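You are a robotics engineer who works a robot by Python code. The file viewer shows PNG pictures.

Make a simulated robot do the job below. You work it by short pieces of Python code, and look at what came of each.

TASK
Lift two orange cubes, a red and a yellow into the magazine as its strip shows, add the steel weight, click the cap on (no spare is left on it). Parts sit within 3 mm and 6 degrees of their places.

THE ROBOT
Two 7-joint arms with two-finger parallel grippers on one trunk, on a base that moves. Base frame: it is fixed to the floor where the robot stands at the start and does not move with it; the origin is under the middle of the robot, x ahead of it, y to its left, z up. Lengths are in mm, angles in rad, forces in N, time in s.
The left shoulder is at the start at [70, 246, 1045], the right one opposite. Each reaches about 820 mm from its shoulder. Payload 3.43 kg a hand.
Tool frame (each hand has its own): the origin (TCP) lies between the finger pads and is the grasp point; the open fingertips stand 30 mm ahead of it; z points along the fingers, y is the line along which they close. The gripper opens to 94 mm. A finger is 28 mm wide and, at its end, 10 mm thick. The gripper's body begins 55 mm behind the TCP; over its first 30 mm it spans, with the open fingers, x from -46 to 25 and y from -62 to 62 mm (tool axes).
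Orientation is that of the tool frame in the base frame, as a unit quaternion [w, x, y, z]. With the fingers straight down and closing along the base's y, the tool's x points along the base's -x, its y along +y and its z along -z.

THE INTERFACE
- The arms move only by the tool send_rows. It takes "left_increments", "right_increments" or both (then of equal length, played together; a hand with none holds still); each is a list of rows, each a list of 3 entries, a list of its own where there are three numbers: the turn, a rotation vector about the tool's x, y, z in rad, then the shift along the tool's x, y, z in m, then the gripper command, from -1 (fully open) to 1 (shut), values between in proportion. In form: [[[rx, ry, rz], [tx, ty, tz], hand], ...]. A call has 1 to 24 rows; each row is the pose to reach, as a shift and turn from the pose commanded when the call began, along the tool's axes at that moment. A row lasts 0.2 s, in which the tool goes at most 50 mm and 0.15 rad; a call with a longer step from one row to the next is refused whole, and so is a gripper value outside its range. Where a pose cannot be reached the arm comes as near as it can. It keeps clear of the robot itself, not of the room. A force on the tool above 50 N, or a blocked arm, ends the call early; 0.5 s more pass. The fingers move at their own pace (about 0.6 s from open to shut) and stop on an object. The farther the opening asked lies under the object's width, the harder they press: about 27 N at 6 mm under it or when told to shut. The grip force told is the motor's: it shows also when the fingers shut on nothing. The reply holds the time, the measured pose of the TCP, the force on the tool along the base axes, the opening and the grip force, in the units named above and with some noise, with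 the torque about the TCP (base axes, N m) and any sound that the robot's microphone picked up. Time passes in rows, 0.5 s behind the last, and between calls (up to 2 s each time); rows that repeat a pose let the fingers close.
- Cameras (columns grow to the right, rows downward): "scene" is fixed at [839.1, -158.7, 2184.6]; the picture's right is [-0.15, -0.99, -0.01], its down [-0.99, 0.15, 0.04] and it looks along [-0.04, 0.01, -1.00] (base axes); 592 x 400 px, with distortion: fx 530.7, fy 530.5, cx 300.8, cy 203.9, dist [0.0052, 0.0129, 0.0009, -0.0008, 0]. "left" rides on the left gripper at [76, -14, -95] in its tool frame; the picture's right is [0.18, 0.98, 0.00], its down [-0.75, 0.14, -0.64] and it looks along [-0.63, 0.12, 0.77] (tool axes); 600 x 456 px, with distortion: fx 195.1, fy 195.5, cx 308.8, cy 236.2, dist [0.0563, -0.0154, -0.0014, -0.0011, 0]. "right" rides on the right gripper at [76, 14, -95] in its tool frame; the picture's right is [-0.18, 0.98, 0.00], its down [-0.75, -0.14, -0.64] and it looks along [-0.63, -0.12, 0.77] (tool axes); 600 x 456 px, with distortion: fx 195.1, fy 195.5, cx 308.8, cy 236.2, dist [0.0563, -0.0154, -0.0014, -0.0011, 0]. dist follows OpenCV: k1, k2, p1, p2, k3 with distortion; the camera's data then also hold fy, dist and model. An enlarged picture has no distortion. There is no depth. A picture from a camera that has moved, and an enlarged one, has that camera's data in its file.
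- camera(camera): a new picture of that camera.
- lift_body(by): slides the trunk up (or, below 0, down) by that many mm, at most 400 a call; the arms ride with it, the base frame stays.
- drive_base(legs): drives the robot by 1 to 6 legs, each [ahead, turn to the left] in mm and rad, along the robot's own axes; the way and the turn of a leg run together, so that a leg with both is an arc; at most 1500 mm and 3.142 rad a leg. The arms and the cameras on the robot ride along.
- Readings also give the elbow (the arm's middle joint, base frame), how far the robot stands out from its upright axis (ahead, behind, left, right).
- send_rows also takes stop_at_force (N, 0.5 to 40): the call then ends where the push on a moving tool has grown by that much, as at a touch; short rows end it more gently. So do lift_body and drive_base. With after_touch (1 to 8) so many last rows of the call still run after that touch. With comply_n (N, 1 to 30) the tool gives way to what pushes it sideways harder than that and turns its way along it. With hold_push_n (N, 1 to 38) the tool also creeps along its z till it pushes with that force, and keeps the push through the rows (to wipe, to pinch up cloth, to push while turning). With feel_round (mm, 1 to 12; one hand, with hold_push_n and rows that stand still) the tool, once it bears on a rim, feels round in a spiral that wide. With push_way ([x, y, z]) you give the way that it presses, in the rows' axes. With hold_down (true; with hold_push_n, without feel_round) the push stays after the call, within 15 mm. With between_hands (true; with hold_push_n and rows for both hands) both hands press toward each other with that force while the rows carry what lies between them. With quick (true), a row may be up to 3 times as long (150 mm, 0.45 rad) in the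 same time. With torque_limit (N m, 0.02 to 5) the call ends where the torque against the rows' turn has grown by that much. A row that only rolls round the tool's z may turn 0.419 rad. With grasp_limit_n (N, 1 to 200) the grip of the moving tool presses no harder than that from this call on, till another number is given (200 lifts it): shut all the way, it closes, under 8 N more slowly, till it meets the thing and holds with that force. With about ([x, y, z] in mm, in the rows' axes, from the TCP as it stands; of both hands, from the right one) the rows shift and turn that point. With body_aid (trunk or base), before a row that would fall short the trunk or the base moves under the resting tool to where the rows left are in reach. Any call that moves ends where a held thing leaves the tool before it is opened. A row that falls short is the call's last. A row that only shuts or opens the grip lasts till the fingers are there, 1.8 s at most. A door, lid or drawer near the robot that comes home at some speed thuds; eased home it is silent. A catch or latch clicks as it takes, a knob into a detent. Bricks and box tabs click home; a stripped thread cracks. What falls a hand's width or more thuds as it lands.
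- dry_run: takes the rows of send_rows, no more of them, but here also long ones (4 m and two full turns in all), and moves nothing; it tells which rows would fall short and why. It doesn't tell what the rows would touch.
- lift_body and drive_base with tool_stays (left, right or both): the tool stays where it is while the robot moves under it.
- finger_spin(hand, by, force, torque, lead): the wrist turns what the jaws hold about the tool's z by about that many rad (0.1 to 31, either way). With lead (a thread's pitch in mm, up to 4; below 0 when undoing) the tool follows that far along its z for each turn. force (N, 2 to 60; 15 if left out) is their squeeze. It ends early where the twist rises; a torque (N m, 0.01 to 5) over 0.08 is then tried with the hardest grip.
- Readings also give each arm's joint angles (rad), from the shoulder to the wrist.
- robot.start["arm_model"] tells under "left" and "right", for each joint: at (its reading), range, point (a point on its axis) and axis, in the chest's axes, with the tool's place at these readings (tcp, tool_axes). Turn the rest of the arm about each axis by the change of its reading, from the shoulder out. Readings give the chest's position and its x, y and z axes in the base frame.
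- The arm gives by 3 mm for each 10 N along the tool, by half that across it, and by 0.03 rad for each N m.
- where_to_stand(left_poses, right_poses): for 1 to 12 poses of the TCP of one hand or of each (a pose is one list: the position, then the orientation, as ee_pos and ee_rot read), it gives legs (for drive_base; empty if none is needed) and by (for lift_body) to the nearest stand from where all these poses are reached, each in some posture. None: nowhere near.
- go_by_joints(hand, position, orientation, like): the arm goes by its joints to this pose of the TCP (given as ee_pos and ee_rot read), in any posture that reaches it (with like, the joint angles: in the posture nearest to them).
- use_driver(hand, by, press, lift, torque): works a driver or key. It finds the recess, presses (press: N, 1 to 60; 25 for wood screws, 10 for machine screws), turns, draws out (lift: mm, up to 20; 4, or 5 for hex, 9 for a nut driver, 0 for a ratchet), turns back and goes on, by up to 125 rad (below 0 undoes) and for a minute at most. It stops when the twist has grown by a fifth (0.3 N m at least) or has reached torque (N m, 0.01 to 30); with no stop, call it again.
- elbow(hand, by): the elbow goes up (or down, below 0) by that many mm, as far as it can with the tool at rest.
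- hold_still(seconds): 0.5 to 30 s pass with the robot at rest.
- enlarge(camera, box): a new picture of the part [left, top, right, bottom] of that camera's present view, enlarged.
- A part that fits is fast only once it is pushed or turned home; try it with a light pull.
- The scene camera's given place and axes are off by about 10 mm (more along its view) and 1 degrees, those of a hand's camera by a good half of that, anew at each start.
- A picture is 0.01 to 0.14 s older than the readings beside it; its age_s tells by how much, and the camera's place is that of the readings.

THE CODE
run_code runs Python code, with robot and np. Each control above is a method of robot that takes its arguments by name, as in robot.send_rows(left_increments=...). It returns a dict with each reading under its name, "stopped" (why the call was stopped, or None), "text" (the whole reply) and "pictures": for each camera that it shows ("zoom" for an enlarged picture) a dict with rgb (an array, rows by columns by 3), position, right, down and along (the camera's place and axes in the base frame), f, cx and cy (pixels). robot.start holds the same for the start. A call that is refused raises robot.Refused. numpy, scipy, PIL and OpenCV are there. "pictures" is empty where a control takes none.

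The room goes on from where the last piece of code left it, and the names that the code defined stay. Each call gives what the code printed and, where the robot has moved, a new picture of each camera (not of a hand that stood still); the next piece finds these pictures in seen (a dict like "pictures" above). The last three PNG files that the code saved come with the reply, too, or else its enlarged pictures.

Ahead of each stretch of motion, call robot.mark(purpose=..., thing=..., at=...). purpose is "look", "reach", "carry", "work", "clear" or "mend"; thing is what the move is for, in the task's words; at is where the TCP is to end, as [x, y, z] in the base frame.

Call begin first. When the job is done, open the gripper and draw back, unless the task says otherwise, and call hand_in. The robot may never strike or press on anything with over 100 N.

Request:
begin()

```text
The code runs in /workdir/runs/start0.
time: 0.0
left_ee_pos: [505.4, 431.8, 1102.2]
left_ee_rot: [0.0, 0.001, 1.0, 0.0]
left_force: [-0.2, -1.2, -0.3]
left_ft_torque: [0.02, 0.02, 0.02]
left_opening: 94.0
left_gripper_force: 0.1
left_joint angles: [2.663, -0.059, -0.661, 1.295, 0.895, -1.803, -0.049]
left_elbow: [224.0, 246.3, 1291.0]
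right_ee_pos: [387.6, -298.4, 1101.0]
right_ee_rot: [0.0, -0.001, 1.0, 0.001]
right_force: [1.0, 0.5, 0.3]
right_ft_torque: [-0.01, 0.0, 0.0]
right_opening: 94.2
right_gripper_force: 0.1
right_joint angles: [2.96, 1.03, 0.707, 1.937, -0.098, -2.217, 1.47]
right_elbow: [123.7, -485.4, 1204.5]
trunk travel left (down, up): [-625.0, 215.0]
robot x, y, heading: [0.1, 1.9, 0.002]
stands out: [553.0, 272.0, 494.0, 564.0]
chest position: [-0.7, -0.6, 1044.5]
chest axes: [[1.0, 0.0, -0.0001], [0.0, 1.0, 0.0], [0.0001, 0.0, 1.0]]
at 0 s; pictures: scene, right, left
```

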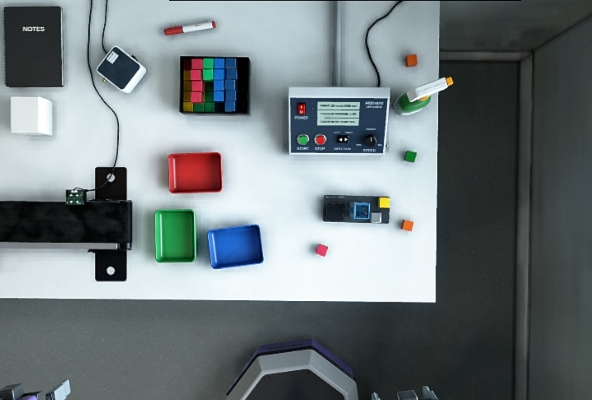

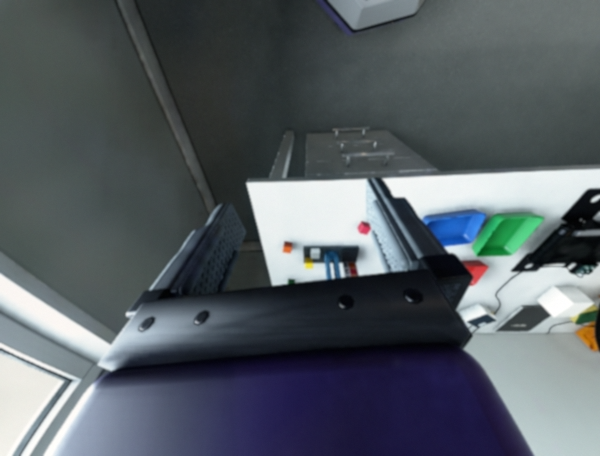

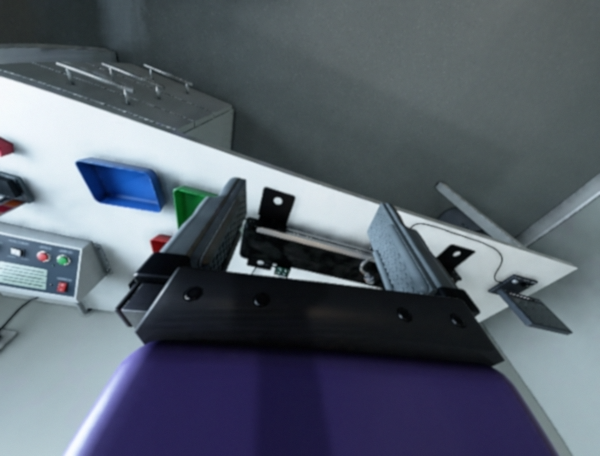

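```python
import numpy as np
from PIL import Image
print(robot.start.keys())
for k,v in robot.start['pictures'].items():
    print(k,{a:(b if a!='rgb' else b.shape) for a,b in v.items()})
print(robot.start['arm_model'])
r=robot.enlarge(camera='scene',box=[305,180,425,265])
print(r['text'])
r2=robot.enlarge(camera='scene',box=[270,30,470,280])
r3=robot.enlarge(camera='right',box=[270,215,390,295])
```

```text
dict_keys(['stopped', 'text', 'time', 'left_ee_pos', 'left_ee_rot', 'left_force', 'left_ft_torque', 'left_opening', 'left_gripper_force', 'left_joint angles', 'left_elbow', 'right_ee_pos', 'right_ee_rot', 'right_force', 'right_ft_torque', 'right_opening', 'right_gripper_force', 'right_joint angles', 'right_elbow', 'trunk travel left (down, up)', 'robot x, y, heading', 'stands out', 'chest position', 'chest axes', 'pictures', 'arm_model'])
scene {'position': array([ 839.1, -158.7, 2184.6]), 'right': array([-0.1493, -0.9888, -0.0069]), 'down': array([-0.9879,  0.1488,  0.044 ]), 'along': array([-0.0425,  0.0134, -0.999 ]), 'f': 530.7, 'cx': 300.8, 'cy': 203.9, 'fy': 530.5, 'dist': array([ 0.0052,  0.0129,  0.0009, -0.0008,  0.    ]), 'model': 'radial', 'age_s': 0.098, 'rgb': (400, 592, 3)}
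right {'position': array([ 311.7, -283.5, 1195.5]), 'right': array([0.1826, 0.9831, 0.0019]), 'down': array([ 0.7526, -0.1409,  0.6433]), 'along': array([ 0.6327, -0.116 , -0.7657]), 'f': 195.1, 'cx': 308.8, 'cy': 236.2, 'fy': 195.5, 'dist': array([ 0.0563, -0.0154, -0.0014, -0.0011,  0.    ]), 'model': 'radial', 'age_s': 0.085, 'rgb': (456, 600, 3)}
left {'position': array([ 429. ,  417.8, 1198.1]), 'right': array([-1.839e-01,  9.829e-01,  6.000e-04]), 'down': array([0.7543, 0.1408, 0.6412]), 'along': array([ 0.6302,  0.1184, -0.7673]), 'f': 195.1, 'cx': 308.8, 'cy': 236.2, 'fy': 195.5, 'dist': array([ 0.0563, -0.0154, -0.0014, -0.0011,  0.    ]), 'model': 'radial', 'age_s': 0.112, 'rgb': (456, 600, 3)}
{'left': {'at': [2.66285, -0.05952, -0.66131, 1.29503, 0.8957, -1.8031, -0.04922], 'range': [[-1.15192, 2.96706], [-0.40143, 2.56563], [-2.56563, 2.56563], [0.03491, 2.51327], [-2.86234, 2.86234], [-2.86234, 2.86234], [-3.00197, 3.00197]], 'point': [[69.9, 177.1, 0.1], [69.9, 246.3, 0.1], [109.8, 241.1, 77.0], [224.3, 247.3, 246.8], [318.9, 302.0, 266.5], [504.3, 432.5, 248.9], [504.4, 432.5, 193.9]], 'axis': [[0.0, -1.0, 0.0], [-0.8876, 0.0, 0.4606], [-0.4598, 0.0595, -0.886], [-0.5235, 0.7878, 0.3246], [-0.8154, -0.5737, 0.0773], [0.0425, -0.8648, 0.5003], [-0.0004, 0.0001, 1.0]], 'slides': [False, False, False, False, False, False, False], 'tcp': [504.4, 432.5, 58.9], 'tool_axes': [[-1.0, 0.0, -0.0004], [0.0, 1.0, -0.0001], [0.0004, -0.0001, -1.0]]}, 'right': {'at': [2.96008, 1.03027, 0.70756, 1.93714, -0.09826, -2.21709, 1.47027], 'range': [[-1.15192, 2.96706], [-0.40143, 2.56563], [-2.56563, 2.56563], [0.03491, 2.51327], [-2.86234, 2.86234], [-2.86234, 2.86234], [-3.00197, 3.00197]], 'point': [[69.9, -177.0, 0.1], [69.9, -246.2, 0.1], [77.9, -320.7, 44.0], [121.9, -484.6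, 158.8], [214.7, -438.5, 198.9], [387.2, -297.6, 244.9], [387.2, -297.6, 189.9]], 'axis': [[0.0, -1.0, 0.0], [0.9836, 0.0, -0.1804], [0.0928, -0.8575, 0.5061], [-0.5217, 0.3911, 0.7582], [0.7585, 0.6194, 0.2025], [0.8621, -0.085, -0.4995], [0.0009, 0.0007, -1.0]], 'slides': [False, False, False, False, False, False, False], 'tcp': [387.4, -297.5, 54.9], 'tool_axes': [[-1.0, -0.0019, -0.0009], [-0.0019, 1.0, 0.0007], [0.0009, 0.0007, -1.0]]}}
4.69 times; it has an f, cx and cy of its own
at 0 s; pictures: 002_zoom.png, 003_zoom.png, 004_zoom.png
```

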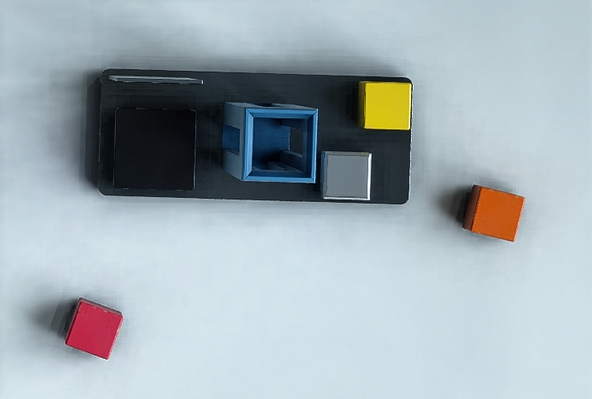

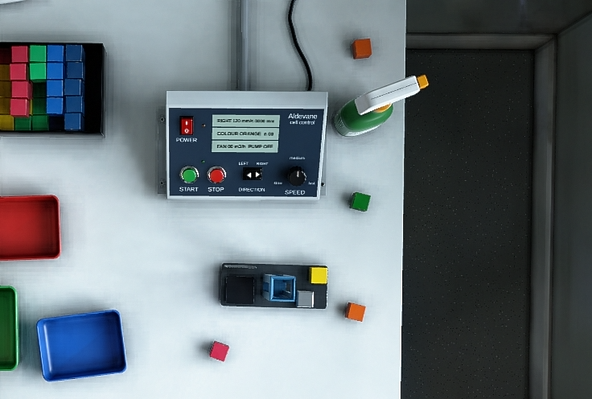

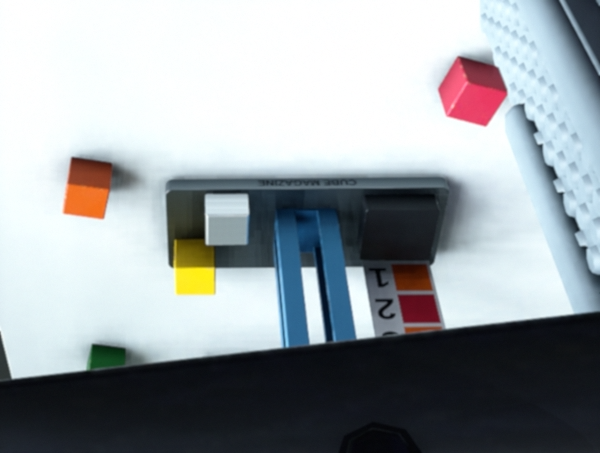

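```python
r=robot.enlarge(camera='scene',box=[335,190,395,230])
r2=robot.enlarge(camera='left',box=[0,130,80,240])
r3=robot.enlarge(camera='scene',box=[165,40,275,125])
```

```text
at 0 s; pictures: 005_zoom.png, 006_zoom.png, 007_zoom.png
```

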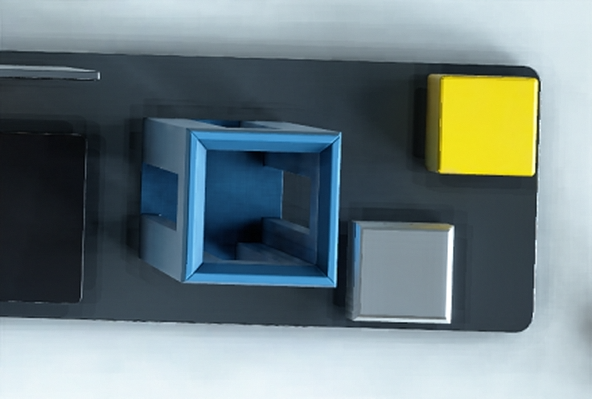

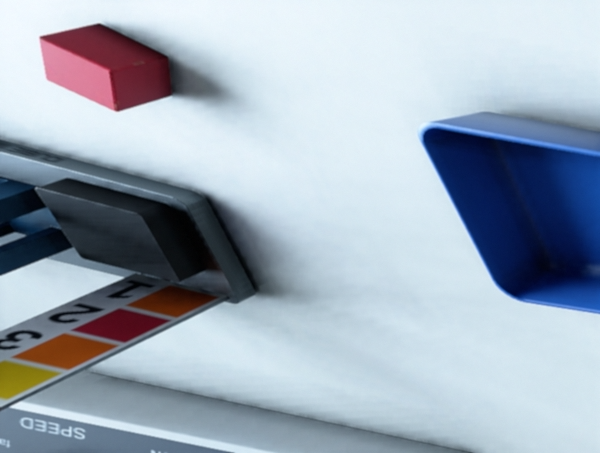

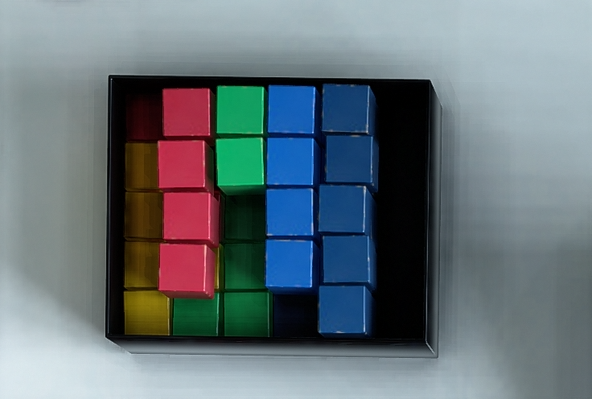

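```python
import cv2
from scipy.spatial.transform import Rotation as Rot
np.set_printoptions(precision=3,suppress=True,linewidth=160)
def ray(p,uv):
    K=np.array([[p['f'],0,p['cx']],[0,p.get('fy',p['f']),p['cy']],[0,0,1.]])
    d=p.get('dist',None)
    if d is None: d=np.zeros(5)
    n=cv2.undistortPoints(np.array([[uv]],float),K,np.array(d,float))[0,0]
    v=n[0]*np.array(p['right'])+n[1]*np.array(p['down'])+np.array(p['along'])
    return np.array(p['position'],float),v/np.linalg.norm(v)
def onz(p,uv,z):
    o,v=ray(p,uv); return o+v*(z-o[2])/v[2]
def tri(rs):
    A=np.zeros((3,3));b=np.zeros(3)
    for o,v in rs:
        M=np.eye(3)-np.outer(v,v);A+=M;b+=M@o
    x=np.linalg.solve(A,b)
    return x,[np.linalg.norm(np.cross(x-o,v)) for o,v in rs]
def proj(p,X):
    X=np.atleast_2d(X)-np.array(p['position'])
    c=np.stack([X@np.array(p['right']),X@np.array(p['down']),X@np.array(p['along'])],1)
    K=np.array([[p['f'],0,p['cx']],[0,p.get('fy',p['f']),p['cy']],[0,0,1.]])
    d=p.get('dist',None)
    if d is None: d=np.zeros(5)
    return cv2.projectPoints(c.astype(float),np.zeros(3),np.zeros(3),K,np.array(d,float))[0][:,0]
S1=robot.enlarge(camera='scene',box=[305,180,425,265])['pictures']['zoom']
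R1=robot.enlarge(camera='right',box=[270,215,390,295])['pictures']['zoom']
L1=robot.enlarge(camera='left',box=[0,130,80,240])['pictures']['zoom']
print({a:(b if a!='rgb' else b.shape) for a,b in S1.items()})
print({a:(b if a!='rgb' else b.shape) for a,b in R1.items()})
print({a:(b if a!='rgb' else b.shape) for a,b in L1.items()})
for name,s,r in [('orange',(498,214),(86,200)),('yellow',(388,106),(195,280)),('steel',(347,176),(227,231)),('red',(95,331),(478,103)),('cap',(154,149),(400,238))]:
    print(name,tri([ray(S1,s),ray(R1,r)]))
```

```text
{'position': array([ 839.1, -158.7, 2184.6]), 'right': array([-0.149, -0.989, -0.007]), 'down': array([-0.988,  0.149,  0.044]), 'along': array([-0.043,  0.013, -0.999]), 'f': 2489.2, 'cx': -5.3, 'cy': 112.1, 'age_s': 0.098, 'rgb': (399, 592, 3)}
{'position': array([ 311.7, -283.5, 1195.5]), 'right': array([0.183, 0.983, 0.002]), 'down': array([ 0.753, -0.141,  0.643]), 'along': array([ 0.633, -0.116, -0.766]), 'f': 981.5, 'cx': 194.5, 'cy': 132.6, 'age_s': 0.085, 'rgb': (453, 600, 3)}
{'position': array([ 429. ,  417.8, 1198.1]), 'right': array([-0.184,  0.983,  0.001]), 'down': array([0.754, 0.141, 0.641]), 'along': array([ 0.63 ,  0.118, -0.767]), 'f': 845.4, 'cx': 1381.9, 'cy': 435.1, 'age_s': 0.112, 'rgb': (453, 600, 3)}
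orange (array([ 681.244, -411.929,  793.859]), [np.float64(1.921002874152605), np.float64(1.9210028741523963)])
yellow (array([ 750.821, -360.382,  801.2  ]), [np.float64(3.5893922937737837), np.float64(3.5893922937737015)])
steel (array([ 715.49 , -333.864,  798.565]), [np.float64(4.828869481988396), np.float64(4.828869481988308)])
red (array([ 651.6  , -186.023,  790.869]), [np.float64(8.864473504663076), np.float64(8.864473504663058)])
cap (array([ 747.031, -232.684,  791.104]), [np.float64(7.5292394867732035), np.float64(7.529239486773269)])
at 0 s; pictures: 008_zoom.png, 009_zoom.png, 010_zoom.png
```

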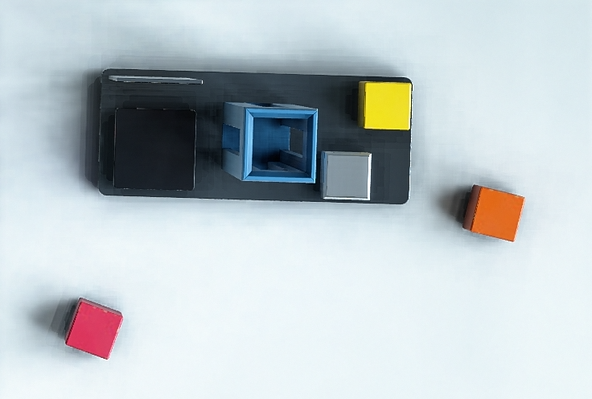

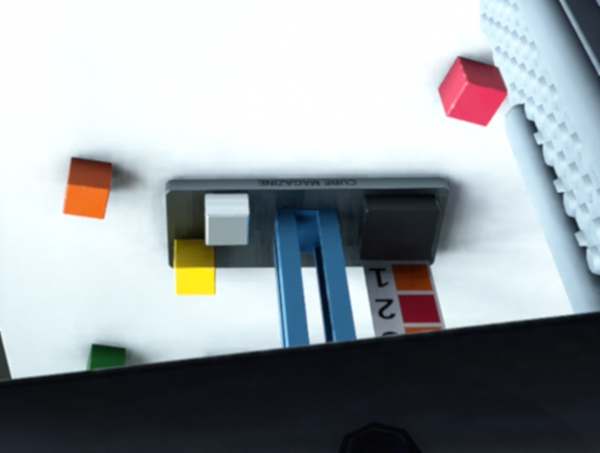

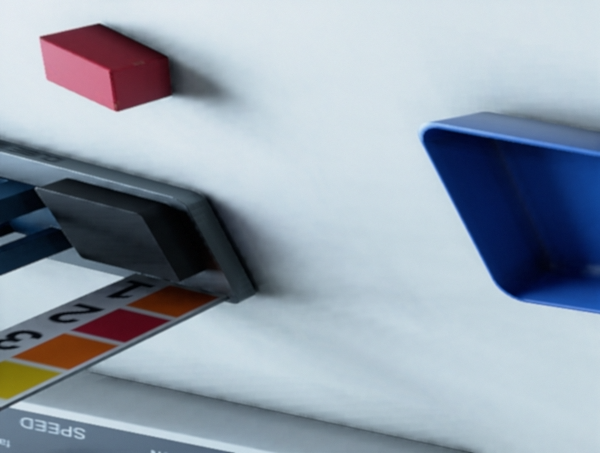

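```python
S0=robot.start['pictures']['scene'];R0=robot.start['pictures']['right'];L0=robot.start['pictures']['left']
for n,uv,z in [('edgeR',(436,302),765),('edgeL',(0,298),765),('edge far R',(440,0),765),('orange far',(411,60),792),('green',(410,156),792),('orange',(408,225),792),('red',(322,250),792),('spray base',(405,104),790),('spray tip',(452,80),1000),('panel fr',(385,153),800),('panel br',(389,88),850),('base front l',(262,346),200),('base front r',(312,340),200),('mag',(362,211),900),('wall',(525,200),0)]:
    print(n,onz(S0,uv,z))
print('table corner',tri([ray(S0,(436,302)),ray(R0,(246,181))]))
a=robot.enlarge(camera='scene',box=[370,35,470,130])
b=robot.enlarge(camera='right',box=[230,100,470,260])
c=robot.enlarge(camera='scene',box=[200,300,460,400])
```

```text
edgeR [ 462.949 -460.393  765.   ]
edgeL [648.698 699.99  765.   ]
edge far R [1254.774 -581.564  765.   ]
orange far [1106.744 -478.391  792.   ]
green [ 861.325 -440.973  792.   ]
orange [ 683.031 -410.346  792.   ]
red [ 651.231 -177.13   792.   ]
spray base [ 997.148 -447.505  790.   ]
spray tip [1009.873 -513.844 1000.   ]
panel fr [ 878.587 -376.292  800.   ]
panel br [1035.519 -401.298  850.   ]
base front l [244.012  93.433 200.   ]
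base front r [238.752 -97.162 200.   ]
mag [ 745.338 -285.537  900.   ]
wall [  625.189 -1042.171     0.   ]
table corner (array([ 469.203, -454.059,  786.072]), [np.float64(1.8967461950127253), np.float64(1.8967461950128177)])
at 0 s; pictures: 011_zoom.png, 012_zoom.png, 013_zoom.png
```

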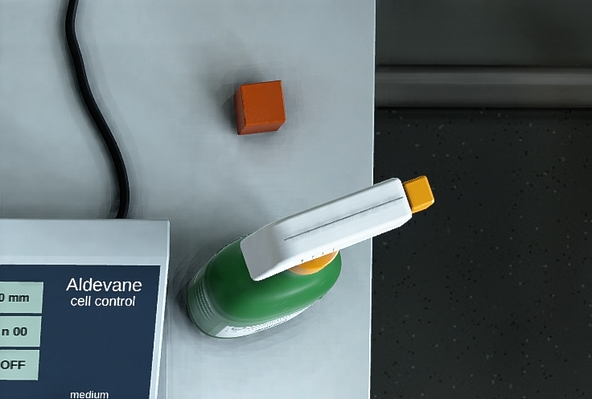

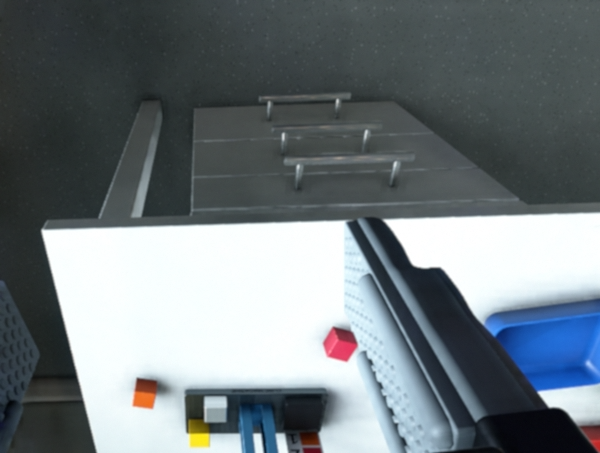

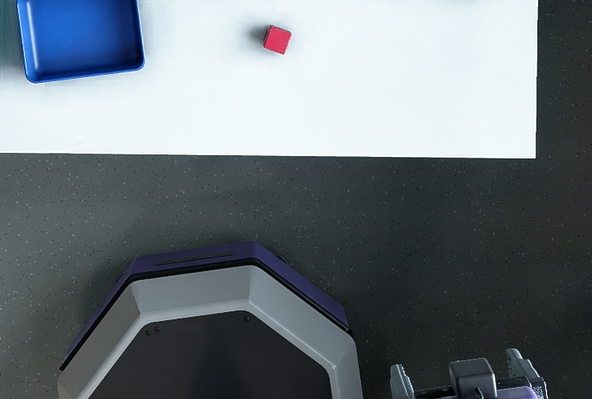

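```python
TH=-0.159
U=np.array([np.cos(TH),np.sin(TH),0]);V=np.array([-np.sin(TH),np.cos(TH),0]);Z=np.array([0,0,1.])
def T2B(u,v,z=0): return u*U+v*V+z*Z
def B2T(p): return np.array([p@U,p@V,p[2]])
def Rdown(yaw,tilt=0,roll=0):
    # yaw: heading (base frame) in which the camera looks; tilt>0: fingers swing toward that heading (wrist goes back, to the camera's side)
    R0_=np.array([[-1,0,0],[0,1,0],[0,0,-1.]])
    return Rot.from_euler('z',yaw).as_matrix()@R0_@Rot.from_euler('y',-tilt).as_matrix()@Rot.from_euler('x',roll).as_matrix()
def quat(R):
    q=Rot.from_matrix(R).as_quat(); return [float(q[3]),float(q[0]),float(q[1]),float(q[2])]
def Rq(q): return Rot.from_quat([q[1],q[2],q[3],q[0]]).as_matrix()
print(Rdown(0,0.5))
far=np.array([1107,-478,805.])
for yaw in [0,np.pi/2,-np.pi/2]:
  for tilt in [0,0.4,0.8]:
    pose=list(far)+quat(Rdown(TH+yaw,tilt))
    for h in ['right','left']:
        try:
            r=robot.where_to_stand(**{h+'_poses':[pose]})
            print(h,round(yaw,2),tilt,r['text'] if isinstance(r,dict) else r)
        except Exception as e: print(h,yaw,tilt,'ERR',e)
```

```text
[[-0.878  0.     0.479]
 [ 0.     1.     0.   ]
 [-0.479  0.    -0.878]]
right 0 0 legs: [[0.0, -0.686], [1066.0, 0.0], [0.0, 0.948]]
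by: 0.0
left 0 0 legs: [[0.0, -0.686], [1066.0, 0.0], [0.0, 0.948]]
by: 0.0
right 0 0.4 legs: [[0.0, -0.686], [1066.0, 0.0], [0.0, 0.948]]
by: 0.0
left 0 0.4 legs: [[0.0, -0.686], [1066.0, 0.0], [0.0, 0.948]]
by: 100.0
right 0 0.8 legs: [[0.0, -0.927], [375.0, 0.0], [0.0, 1.974]]
by: -100.0
left 0 0.8 legs: [[0.0, -1.107], [503.1, 0.0], [0.0, 0.059]]
by: -100.0
right 1.57 0 legs: [[0.0, -0.686], [1066.0, 0.0], [0.0, 0.948]]
by: 0.0
left 1.57 0 legs: [[0.0, -0.686], [1066.0, 0.0], [0.0, 0.948]]
by: 0.0
right 1.57 0.4 legs: [[0.0, -0.686], [1066.0, 0.0], [0.0, 0.948]]
by: 0.0
left 1.57 0.4 legs: [[0.0, -0.686], [1066.0, 0.0], [0.0, 0.948]]
by: 0.0
right 1.57 0.8 legs: [[0.0, -0.686], [1066.0, 0.0], [0.0, 0.948]]
by: 0.0
left 1.57 0.8 legs: [[0.0, -0.686], [1066.0, 0.0], [0.0, 0.948]]
by: 0.0
right -1.57 0 legs: [[0.0, -0.686], [1066.0, 0.0], [0.0, 0.948]]
by: 0.0
left -1.57 0 legs: [[0.0, -0.686], [1066.0, 0.0], [0.0, 0.948]]
by: 0.0
right -1.57 0.4 legs: [[0.0, -0.686], [1066.0, 0.0], [0.0, 1.21]]
by: 0.0
left -1.57 0.4 legs: [[0.0, -0.686], [1066.0, 0.0], [0.0, 0.948]]
by: 0.0
right -1.57 0.8 legs: [[0.0, -0.686], [1066.0, 0.0], [0.0, 1.733]]
by: 0.0
left -1.57 0.8 legs: [[0.0, -0.686], [1066.0, 0.0], [0.0, 0.948]]
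by: 0.0
at 0 s; pictures: scene
```

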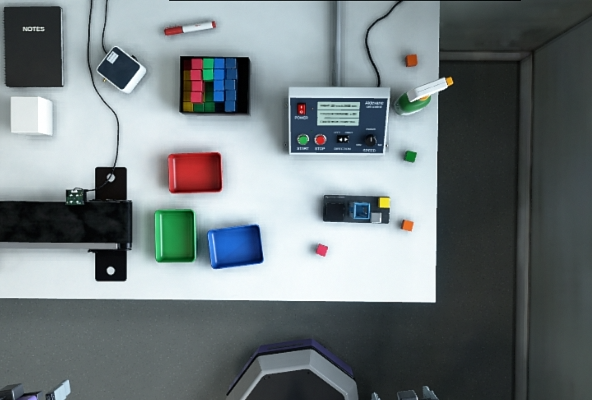

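```python
R2=robot.enlarge(camera='right',box=[230,100,470,260])['pictures']['zoom']
for n,uv,z in [('leg bot l',(141,100),0),('leg bot r',(161,100),0),('cab bl',(195,108),20),('cab br',(393,102),20),('table corner top',(42,229),770),('table edge',(595,211),770),('table right edge',(95,450),770)]:
    print(n,B2T(onz(R2,uv,z)))
for uv in [(113,0),(160,100),(208,205)]:
    print('baseboard wall side',B2T(onz(R0,uv,0)))
R3=robot.enlarge(camera='right',box=[80,0,280,220])['pictures']['zoom']
S2=robot.enlarge(camera='scene',box=[420,20,592,400])['pictures']['zoom']
S3=robot.enlarge(camera='scene',box=[420,250,560,400])['pictures']['zoom']
for uv in [(518,70),(514,390),(436,302),(440,0),(470,60)]:
    print(uv,B2T(onz(S0,uv,0)),B2T(onz(S0,uv,770)))
```

```text
leg bot l [ 603.938 -360.093    0.   ]
leg bot r [ 605.022 -316.828    0.   ]
cab bl [ 618.121 -243.51    20.   ]
cab br [617.053 179.403  20.   ]
table corner top [ 545.129 -376.813  770.   ]
table edge [540.774 116.662 770.   ]
table right edge [ 850.427 -377.242  770.   ]
baseboard wall side [ 149.77  -978.882    0.   ]
baseboard wall side [ 467.858 -960.957    0.   ]
baseboard wall side [1056.448 -946.035    0.   ]
(518, 70) [1310.469 -887.012    0.   ] [1149.452 -582.773  770.   ]
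(514, 390) [  -9.55  -904.796    0.   ] [ 294.698 -594.289  770.   ]
(436, 302) [ 355.6   -573.907    0.   ] [ 531.144 -380.027  770.   ]
(440, 0) [1588.28  -565.093    0.   ] [1329.344 -374.32   770.   ]
(470, 60) [1349.336 -691.807    0.   ] [1174.621 -456.371  770.   ]
at 0 s; pictures: 034_zoom.png, 035_zoom.png, 036_zoom.png
```

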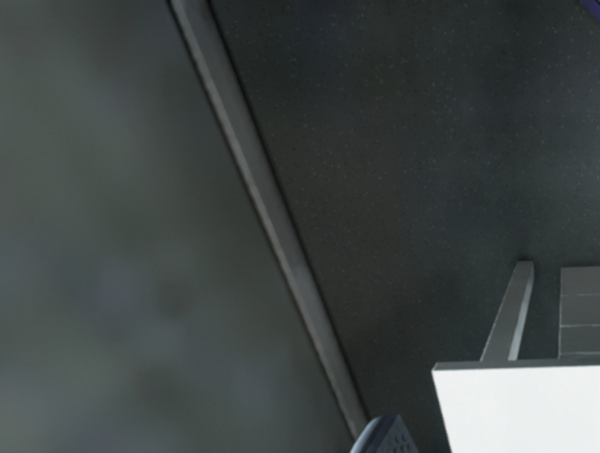

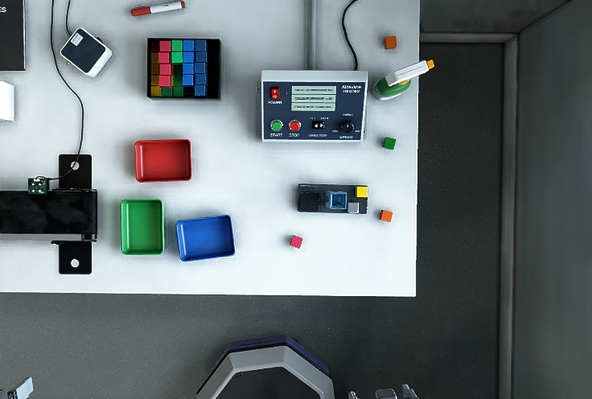

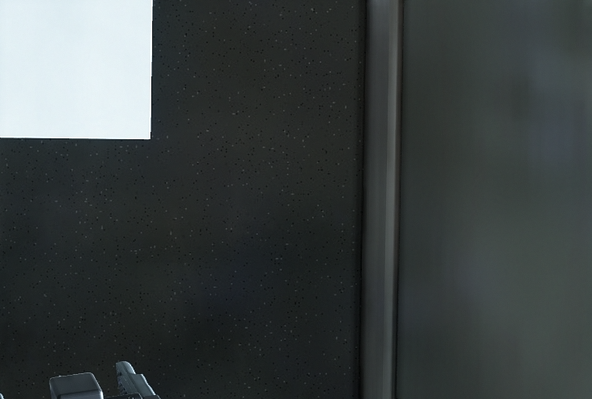

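```python
for uv in [(210,0),(290,200),(368,415)]:
    print('baseboard floor side',B2T(onz(R3,uv,0)))
S4=robot.enlarge(camera='scene',box=[215,300,370,400])['pictures']['zoom']
L2=robot.enlarge(camera='left',box=[330,0,600,340])['pictures']['zoom']
S5=robot.enlarge(camera='scene',box=[385,45,465,125])['pictures']['zoom']
for uv in [(0,0),(300,0),(599,0),(599,150),(599,190),(520,240),(440,185)]:
    print(uv,onz(L0,uv,0))
```

```text
baseboard floor side [ 148.914 -890.618    0.   ]
baseboard floor side [ 461.982 -879.191    0.   ]
baseboard floor side [1041.119 -883.855    0.   ]
(0, 0) [ 429.006 -844.662    0.   ]
(300, 0) [247.208 350.799   0.   ]
(599, 0) [  -1.68  1520.872    0.   ]
(599, 150) [ 490.715 2106.01     0.   ]
(599, 190) [ 693.595 2373.433    0.   ]
(520, 240) [1150.427 2237.535    0.   ]
(440, 185) [ 836.845 1356.166    0.   ]
at 0 s; pictures: 037_zoom.png, 038_zoom.png, 039_zoom.png
```

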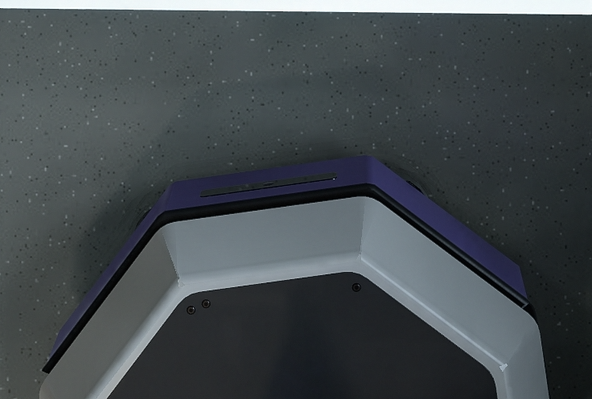

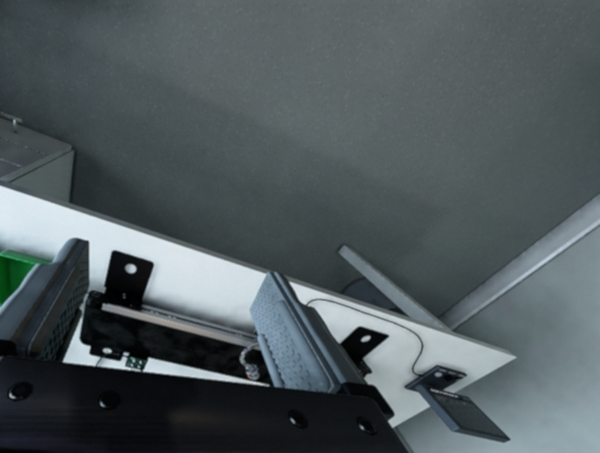

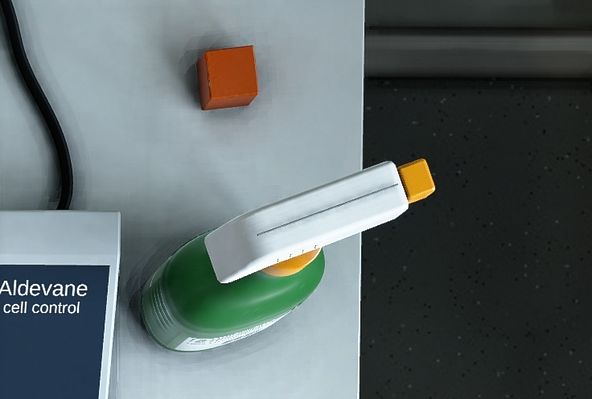

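```python
for uv,z in [((172,182),40),((370,156),40),((520,266),40),((527,303),170),((374,190),170),((165,218),170),((45,368),170),((547,395),170)]:
    print(uv,onz(S4,uv,z))
print(tri([ray(S4,(370,156)),ray(R0,(351,31))]))
AM=robot.start['arm_model']
def fk(hand,q):
    m=AM[hand];P=np.array(m['point'],float);A=np.array(m['axis'],float);A/=np.linalg.norm(A,axis=1)[:,None]
    R=np.eye(3);t=np.zeros(3);pts=[]
    for i in range(7):
        pts.append(R@P[i]+t)
        Ri=Rot.from_rotvec(A[i]*(q[i]-m['at'][i])).as_matrix()
        t=R@(P[i]-Ri@P[i])+t;R=R@Ri
    return R@np.array(m['tcp'])+t,R@np.array(m['tool_axes']).T,np.array(pts)
from scipy.optimize import least_squares
def ik(hand,p,R,q0,w=0.3):
    m=AM[hand];rg=np.array(m['range'])
    def f(q):
        x,Rr,_=fk(hand,q)
        return np.r_[(x-p),300*Rot.from_matrix(Rr@R.T).as_rotvec(),w*(q-q0)]
    s=least_squares(f,np.clip(q0,rg[:,0]+.031,rg[:,1]-.031),bounds=(rg[:,0]+.03,rg[:,1]-.03))
    return s.x,np.linalg.norm(s.fun[:6])
def chest(stand,zc=1044.5):
    u,v,h=stand
    return T2B(u,v,zc),Rot.from_euler('z',h+TH).as_matrix()
def test(stand,zc=1044.5,hand='right'):
    c,Rc=chest(stand,zc);q=np.array(AM[hand]['at'])
    L=[('o1',(739,-297,810),np.radians(80),0),('mag',(780,-164,945),np.pi/2,0),('red',(671,-75,810),np.radians(73),0),('mag',(780,-164,945),np.pi/2,0),
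       ('far',(1168,-305,803),np.radians(95),0.5),('magT',(780,-172,940),np.pi/2,.5),('yel',(800,-240,820),np.pi/2,0.3),('steel',(760,-220,815),np.pi/2,0.4),('cap',(755,-108,805),0,0.8),('capon',(763,-164,925),0,0.8)]
    for n,p,yaw,tilt in L:
        q,e=ik(hand,Rc.T@(T2B(*p)-c),Rc.T@Rdown(TH+yaw,tilt),q)
        pts=fk(hand,q)[2]
        print(n,round(e,1),q.round(2),'elbow',B2T(Rc@pts[3]+c).round(),'wrist',B2T(Rc@pts[5]+c).round())
test((350,-555,np.radians(74)))
```

```text
(172, 182) [199.699 121.232  40.   ]
(370, 156) [196.351 -92.805  40.   ]
(520, 266) [  54.584 -234.177   40.   ]
(527, 303) [  63.654 -231.085  170.   ]
(374, 190) [200.474 -95.644 170.   ]
(165, 218) [203.189 116.848 170.   ]
(45, 368) [ 69.082 260.439 170.   ]
(547, 395) [ -32.688 -237.375  170.   ]
(array([ 245.16 , -107.548,  181.821]), [np.float64(11.963315856251342), np.float64(11.963315856251416)])
o1 0.0 [ 2.54  1.44  0.42  2.36 -1.14 -1.63  1.25] elbow [ 894. -587. 1069.] wrist [ 739. -297. 1000.]
mag 0.0 [ 2.42  0.97  0.78  1.79 -0.62 -1.73  0.86] elbow [ 862. -488. 1166.] wrist [ 780. -164. 1135.]
red 0.0 [ 2.02  0.52  0.82  1.56 -0.76 -1.3   1.16] elbow [ 793. -355. 1140.] wrist [ 671.  -75. 1000.]
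mag 0.0 [ 2.4   0.98  0.8   1.79 -0.62 -1.75  0.87] elbow [ 863. -488. 1163.] wrist [ 780. -164. 1135.]
far 0.0 [ 1.91  1.41  0.81  0.81 -0.39 -1.27 -0.85] elbow [ 897. -565. 1048.] wrist [1176. -396.  970.]
magT 0.0 [ 2.28  1.43  1.02  2.17 -1.22 -1.42  0.88] elbow [ 895. -577. 1075.] wrist [ 780. -263. 1107.]
yel 0.0 [ 2.13  1.62  0.88  2.24 -1.38 -1.43  0.79] elbow [ 890. -618. 1034.] wrist [ 800. -296. 1002.]
steel 0.0 [ 2.1   1.53  0.85  2.31 -1.55 -1.26  0.93] elbow [ 894. -597. 1045.] wrist [ 760. -294.  990.]
cap 0.0 [ 2.12  0.24  0.52  1.69 -1.11 -1.57  2.97] elbow [ 728. -323. 1171.] wrist [ 619. -108.  937.]
capon 0.0 [ 2.52  0.39  0.51  1.99 -0.95 -1.7   2.92] elbow [ 748. -409. 1252.] wrist [ 627. -164. 1057.]
at 0 s; pictures: none, as the robot has not moved
```

```python
def show(r,keys=('time','stopped','right_ee_pos','right_ee_rot','right_force','right_opening','right_gripper_force','right_joint angles','right_elbow','robot x, y, heading')):
    for k in keys:
        if k in r: print(k,r[k])
    for l in r['text'].split('\n'):
        if not any(l.startswith(k) for k in r.keys()): print('>>',l)
robot.mark(purpose='reach',thing='orange cube',at=[682,-411,1100])
r=robot.drive_base(legs=[[0,1.0]])
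print(r['text'])
```

```text
time: 3.0
left_ee_pos: [-76.3, 659.8, 1104.1]
left_ee_rot: [-0.001, -0.471, 0.882, 0.0]
left_force: [0.4, -0.5, -0.3]
left_ft_torque: [0.04, 0.01, 0.03]
left_opening: 94.0
left_gripper_force: 0.1
left_joint angles: [2.663, -0.059, -0.66, 1.295, 0.894, -1.803, -0.049]
left_elbow: [-81.0, 324.6, 1291.6]
right_ee_pos: [462.8, 154.8, 1100.1]
right_ee_rot: [0.0, -0.471, 0.882, 0.002]
right_force: [0.1, 0.9, -0.7]
right_ft_torque: [0.01, 0.01, -0.03]
right_opening: 94.2
right_gripper_force: 0.1
right_joint angles: [2.962, 1.03, 0.705, 1.937, -0.098, -2.215, 1.47]
right_elbow: [471.0, -169.3, 1204.9]
trunk travel left (down, up): [-625.0, 215.0]
robot x, y, heading: [-0.7, 1.3, 0.98]
stands out: [553.0, 272.0, 494.0, 564.0]
chest position: [-0.4, -0.6, 1044.5]
chest axes: [[0.5572, 0.8304, -0.0001], [-0.8304, 0.5572, 0.0004], [0.0004, -0.0001, 1.0]]
at 3 s; pictures: scene, right, left
```

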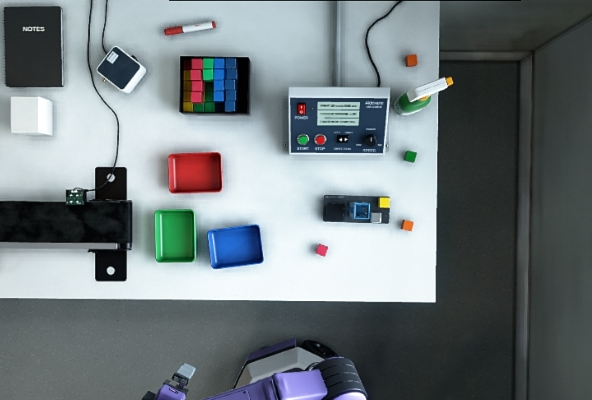

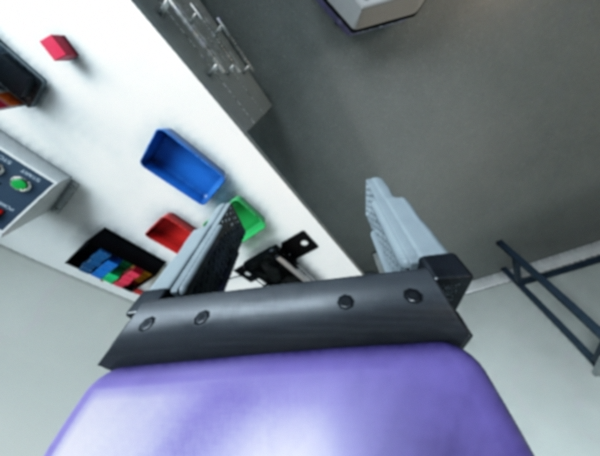

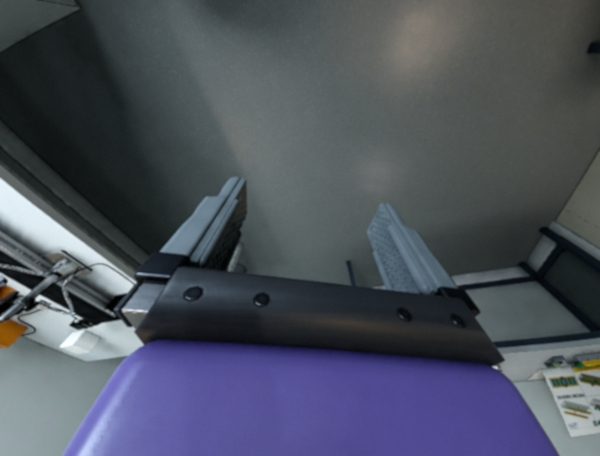

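```python
P1=dict(seen)
R4=robot.enlarge(camera='right',box=[0,20,120,120])['pictures']['zoom']
R5=robot.enlarge(camera='right',box=[130,0,310,140])['pictures']['zoom']
S6=robot.enlarge(camera='scene',box=[135,345,215,400])['pictures']['zoom']
print(onz(P1['left'],(595,47),0),onz(P1['left'],(599,150),0))
```

```text
[-1278.252  1021.81      0.   ] [-1472.313  1579.907     0.   ]
at 3 s; pictures: 042_zoom.png, 043_zoom.png, 044_zoom.png
```

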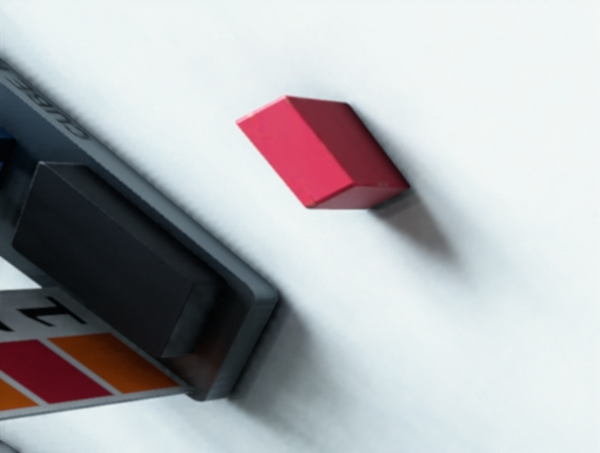

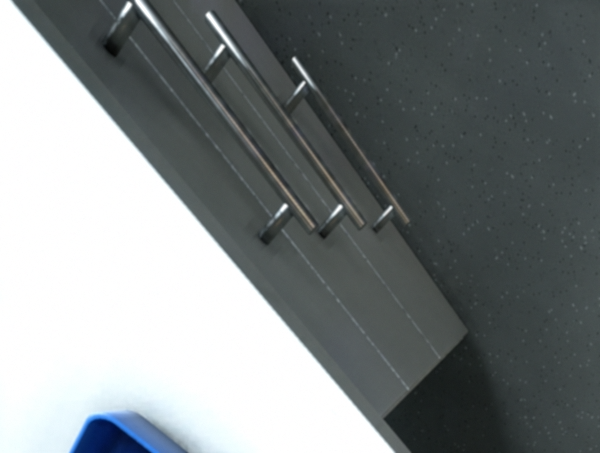

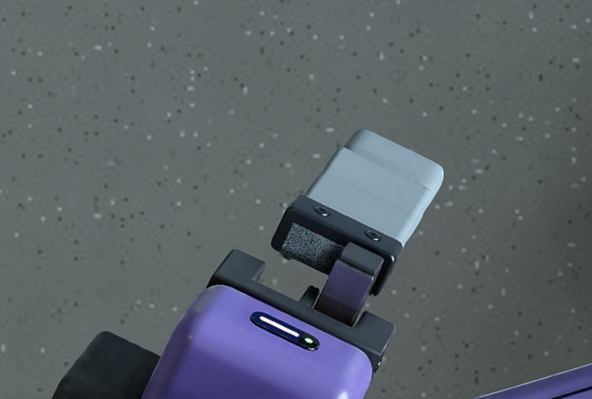

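```python
def tt(n,*a):
    x,e=tri([ray(p,uv) for p,uv in a]);print(n,B2T(x).round(1),np.round(e,1));return x
tt('red top',(R1,(478,103)),(R4,(296,152)),(L1,(78,68)))
tt('red top2',(R1,(478,103)),(R4,(296,152)))
tt('cab br',(R2,(393,102)),(R5,(468,330)))
tt('handle low L',(R2,(351,96)),(R5,(408,222)))
tt('handle low R',(R2,(259,99)),(R5,(295,59)))
tt('handle top L',(R2,(414,157)),(R5,(313,229)))
tt('cap top',(R1,(399,243)),(R4,(104,260)),(L1,(108,230)))
print(B2T(onz(S1,(95,331),780)))
print(B2T(onz(S6,(404,152),1072)), B2T(np.array(r['right_ee_pos'])+Rq(r['right_ee_rot'])@np.array([0,-57,30])))
```

```text
red top [696.8 -79.5 764.6] [0.2 3.  3.2]
red top2 [698.7 -79.4 764.7] [1.4 1.4]
cab br [612.9 172.8  38.8] [0.1 0.1]
handle low L [573.4  49.  162.9] [0.6 0.6]
handle low R [ 577.  -120.6  149.4] [0.6 0.6]
handle top L [573.2  48.3 517.6] [1.5 1.5]
cap top [ 799.9 -112.5  767.2] [4.6 1.1 4. ]
[667.989 -72.702 780.   ]
[ 457.548  215.783 1072.   ] [ 484.171  202.415 1069.899]
at 3 s; pictures: none, as the robot has not moved
```

```python
robot.mark(purpose='reach',thing='orange cube',at=[705,-420,1100])
r=robot.drive_base(legs=[[0,1.035],[-450,0]])
print(r['text'])
x,y,h=r['robot x, y, heading'];print(B2T(np.array([x,y,0])),np.degrees(h-TH))
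```

```text
time: 8.6
left_ee_pos: [-406.9, -140.4, 1103.6]
left_ee_rot: [0.0, 0.84, -0.542, 0.001]
left_force: [0.0, 0.2, -0.4]
left_ft_torque: [0.02, 0.0, 0.0]
left_opening: 94.0
left_gripper_force: 0.0
left_joint angles: [2.663, -0.058, -0.658, 1.293, 0.892, -1.803, -0.047]
left_elbow: [-122.1, -319.6, 1289.0]
right_ee_pos: [305.4, 55.2, 1099.8]
right_ee_rot: [-0.001, 0.841, -0.541, 0.0]
right_force: [-0.6, -0.1, -0.5]
right_ft_torque: [-0.01, 0.0, 0.02]
right_opening: 94.2
right_gripper_force: 0.1
right_joint angles: [2.962, 1.028, 0.705, 1.939, -0.099, -2.213, 1.468]
right_elbow: [589.5, -113.3, 1203.8]
trunk travel left (down, up): [-625.0, 215.0]
robot x, y, heading: [194.8, -422.4, 1.999]
stands out: [555.0, 272.0, 494.0, 564.0]
chest position: [193.7, -419.0, 1044.6]
chest axes: [[-0.4128, 0.9108, -0.0015], [-0.9108, -0.4128, 0.0001], [-0.0005, 0.0014, 1.0]]
[ 259.222 -386.229    0.   ] 123.64429218923165
at 9 s; pictures: scene, right, left
```

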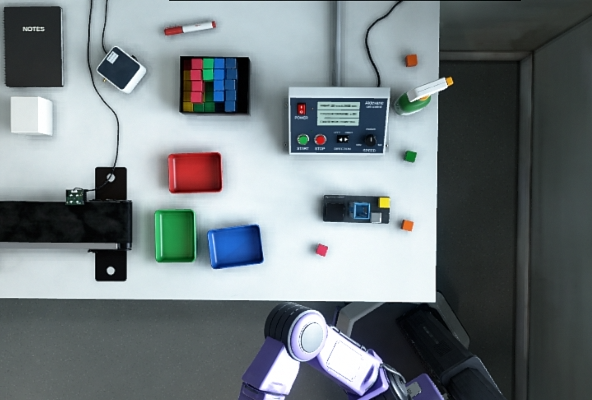

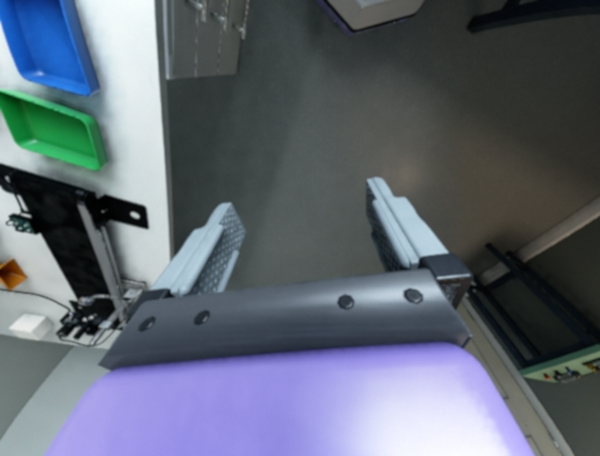

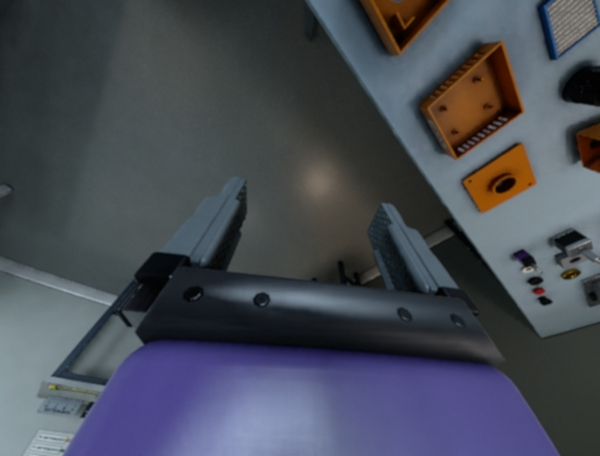

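```python
P2=dict(seen)
S7=robot.enlarge(camera='scene',box=[320,265,540,400])['pictures']['zoom']
R6=robot.enlarge(camera='right',box=[130,0,270,110])['pictures']['zoom']
```

```text
at 9 s; pictures: 047_zoom.png, 048_zoom.png
```

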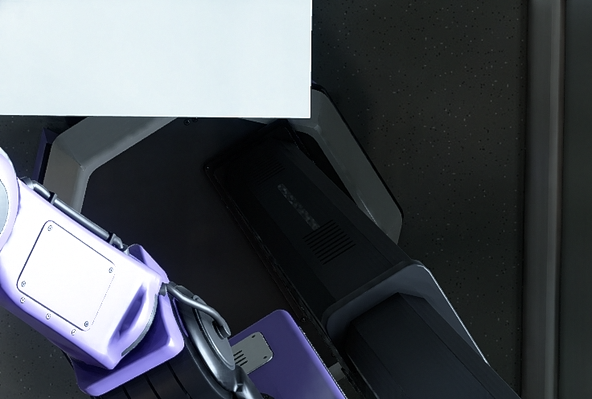

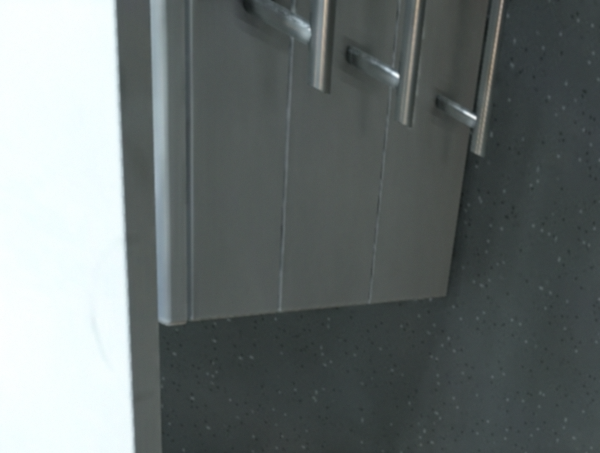

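```python
c=np.array([259.2,-386.2]);hh=np.radians(123.64)
for uv,z in [((402,213),170),((325,92),170),((527,215),0),((311,117),740),((55,140),170)]:
    print(uv,B2T(onz(S7,uv,z)))
for a in [180-23,180+23,270-23,270+23,360-23]:
    print(a,c+270*np.array([np.cos(hh+np.radians(a)),np.sin(hh+np.radians(a))]))
tt('cab br',(R2,(393,102)),(R5,(468,330)),(R6,(446,296)))
tt('handle low L',(R2,(351,96)),(R5,(408,222)),(R6,(478,154)))
tt('handle top L',(R2,(414,157)),(R5,(313,229)),(R6,(322,91)))
```

```text
(402, 213) [ 258.555 -661.469  170.   ]
(325, 92) [ 431.026 -548.47   170.   ]
(527, 215) [ 207.372 -907.734    0.   ]
(311, 117) [ 524.789 -386.342  740.   ]
(55, 140) [ 358.121 -166.544  170.   ]
157 [ 309.052 -651.558]
203 [ 484.713 -534.672]
247 [ 524.558 -336.348]
293 [ 407.672 -160.687]
337 [ 209.348 -120.842]
cab br [613.7 177.6  33.2] [2.7 4.8 7.4]
handle low L [574.   52.7 158.1] [2.2 4.3 6.4]
handle top L [573.6  52.1 514.4] [2.4 4.7 6.4]
at 9 s; pictures: none, as the robot has not moved
```

```python
robot.mark(purpose='reach',thing='orange cube',at=[715,-400,1100])
r=robot.drive_base(legs=[[-230,0],[0,-0.835]])
print(r['text'])
x,y,h=r['robot x, y, heading'];print(B2T(np.array([x,y,0])),np.degrees(h-TH))
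```

```text
time: 14.1
left_ee_pos: [-359.3, -244.5, 1102.9]
left_ee_rot: [0.0, 0.84, -0.542, 0.0]
left_force: [0.1, 0.0, 0.2]
left_ft_torque: [0.02, -0.02, -0.01]
left_opening: 94.0
left_gripper_force: 0.0
left_joint angles: [2.663, -0.058, -0.658, 1.293, 0.892, -1.803, -0.047]
left_elbow: [-75.3, -425.6, 1292.2]
right_ee_pos: [353.1, -51.5, 1099.7]
right_ee_rot: [-0.002, 0.84, -0.542, 0.001]
right_force: [-0.6, 0.3, -0.2]
right_ft_torque: [0.03, -0.01, -0.03]
right_opening: 94.2
right_gripper_force: 0.1
right_joint angles: [2.962, 1.028, 0.705, 1.937, -0.099, -2.213, 1.468]
right_elbow: [632.1, -217.9, 1201.8]
trunk travel left (down, up): [-625.0, 215.0]
robot x, y, heading: [240.7, -526.5, 1.996]
stands out: [553.0, 272.0, 494.0, 564.0]
chest position: [243.1, -527.0, 1045.6]
chest axes: [[-0.4108, 0.9117, -0.0001], [-0.9117, -0.4108, 0.0], [0.0, 0.0001, 1.0]]
stops so far: 1
stopped in leg 1: the robot was blocked (the scanner: something stands in the base's way); the commanded pose is now the measured one
[ 321.025 -481.749    0.   ] 123.4724048506924
at 14 s; pictures: scene, right, left
```

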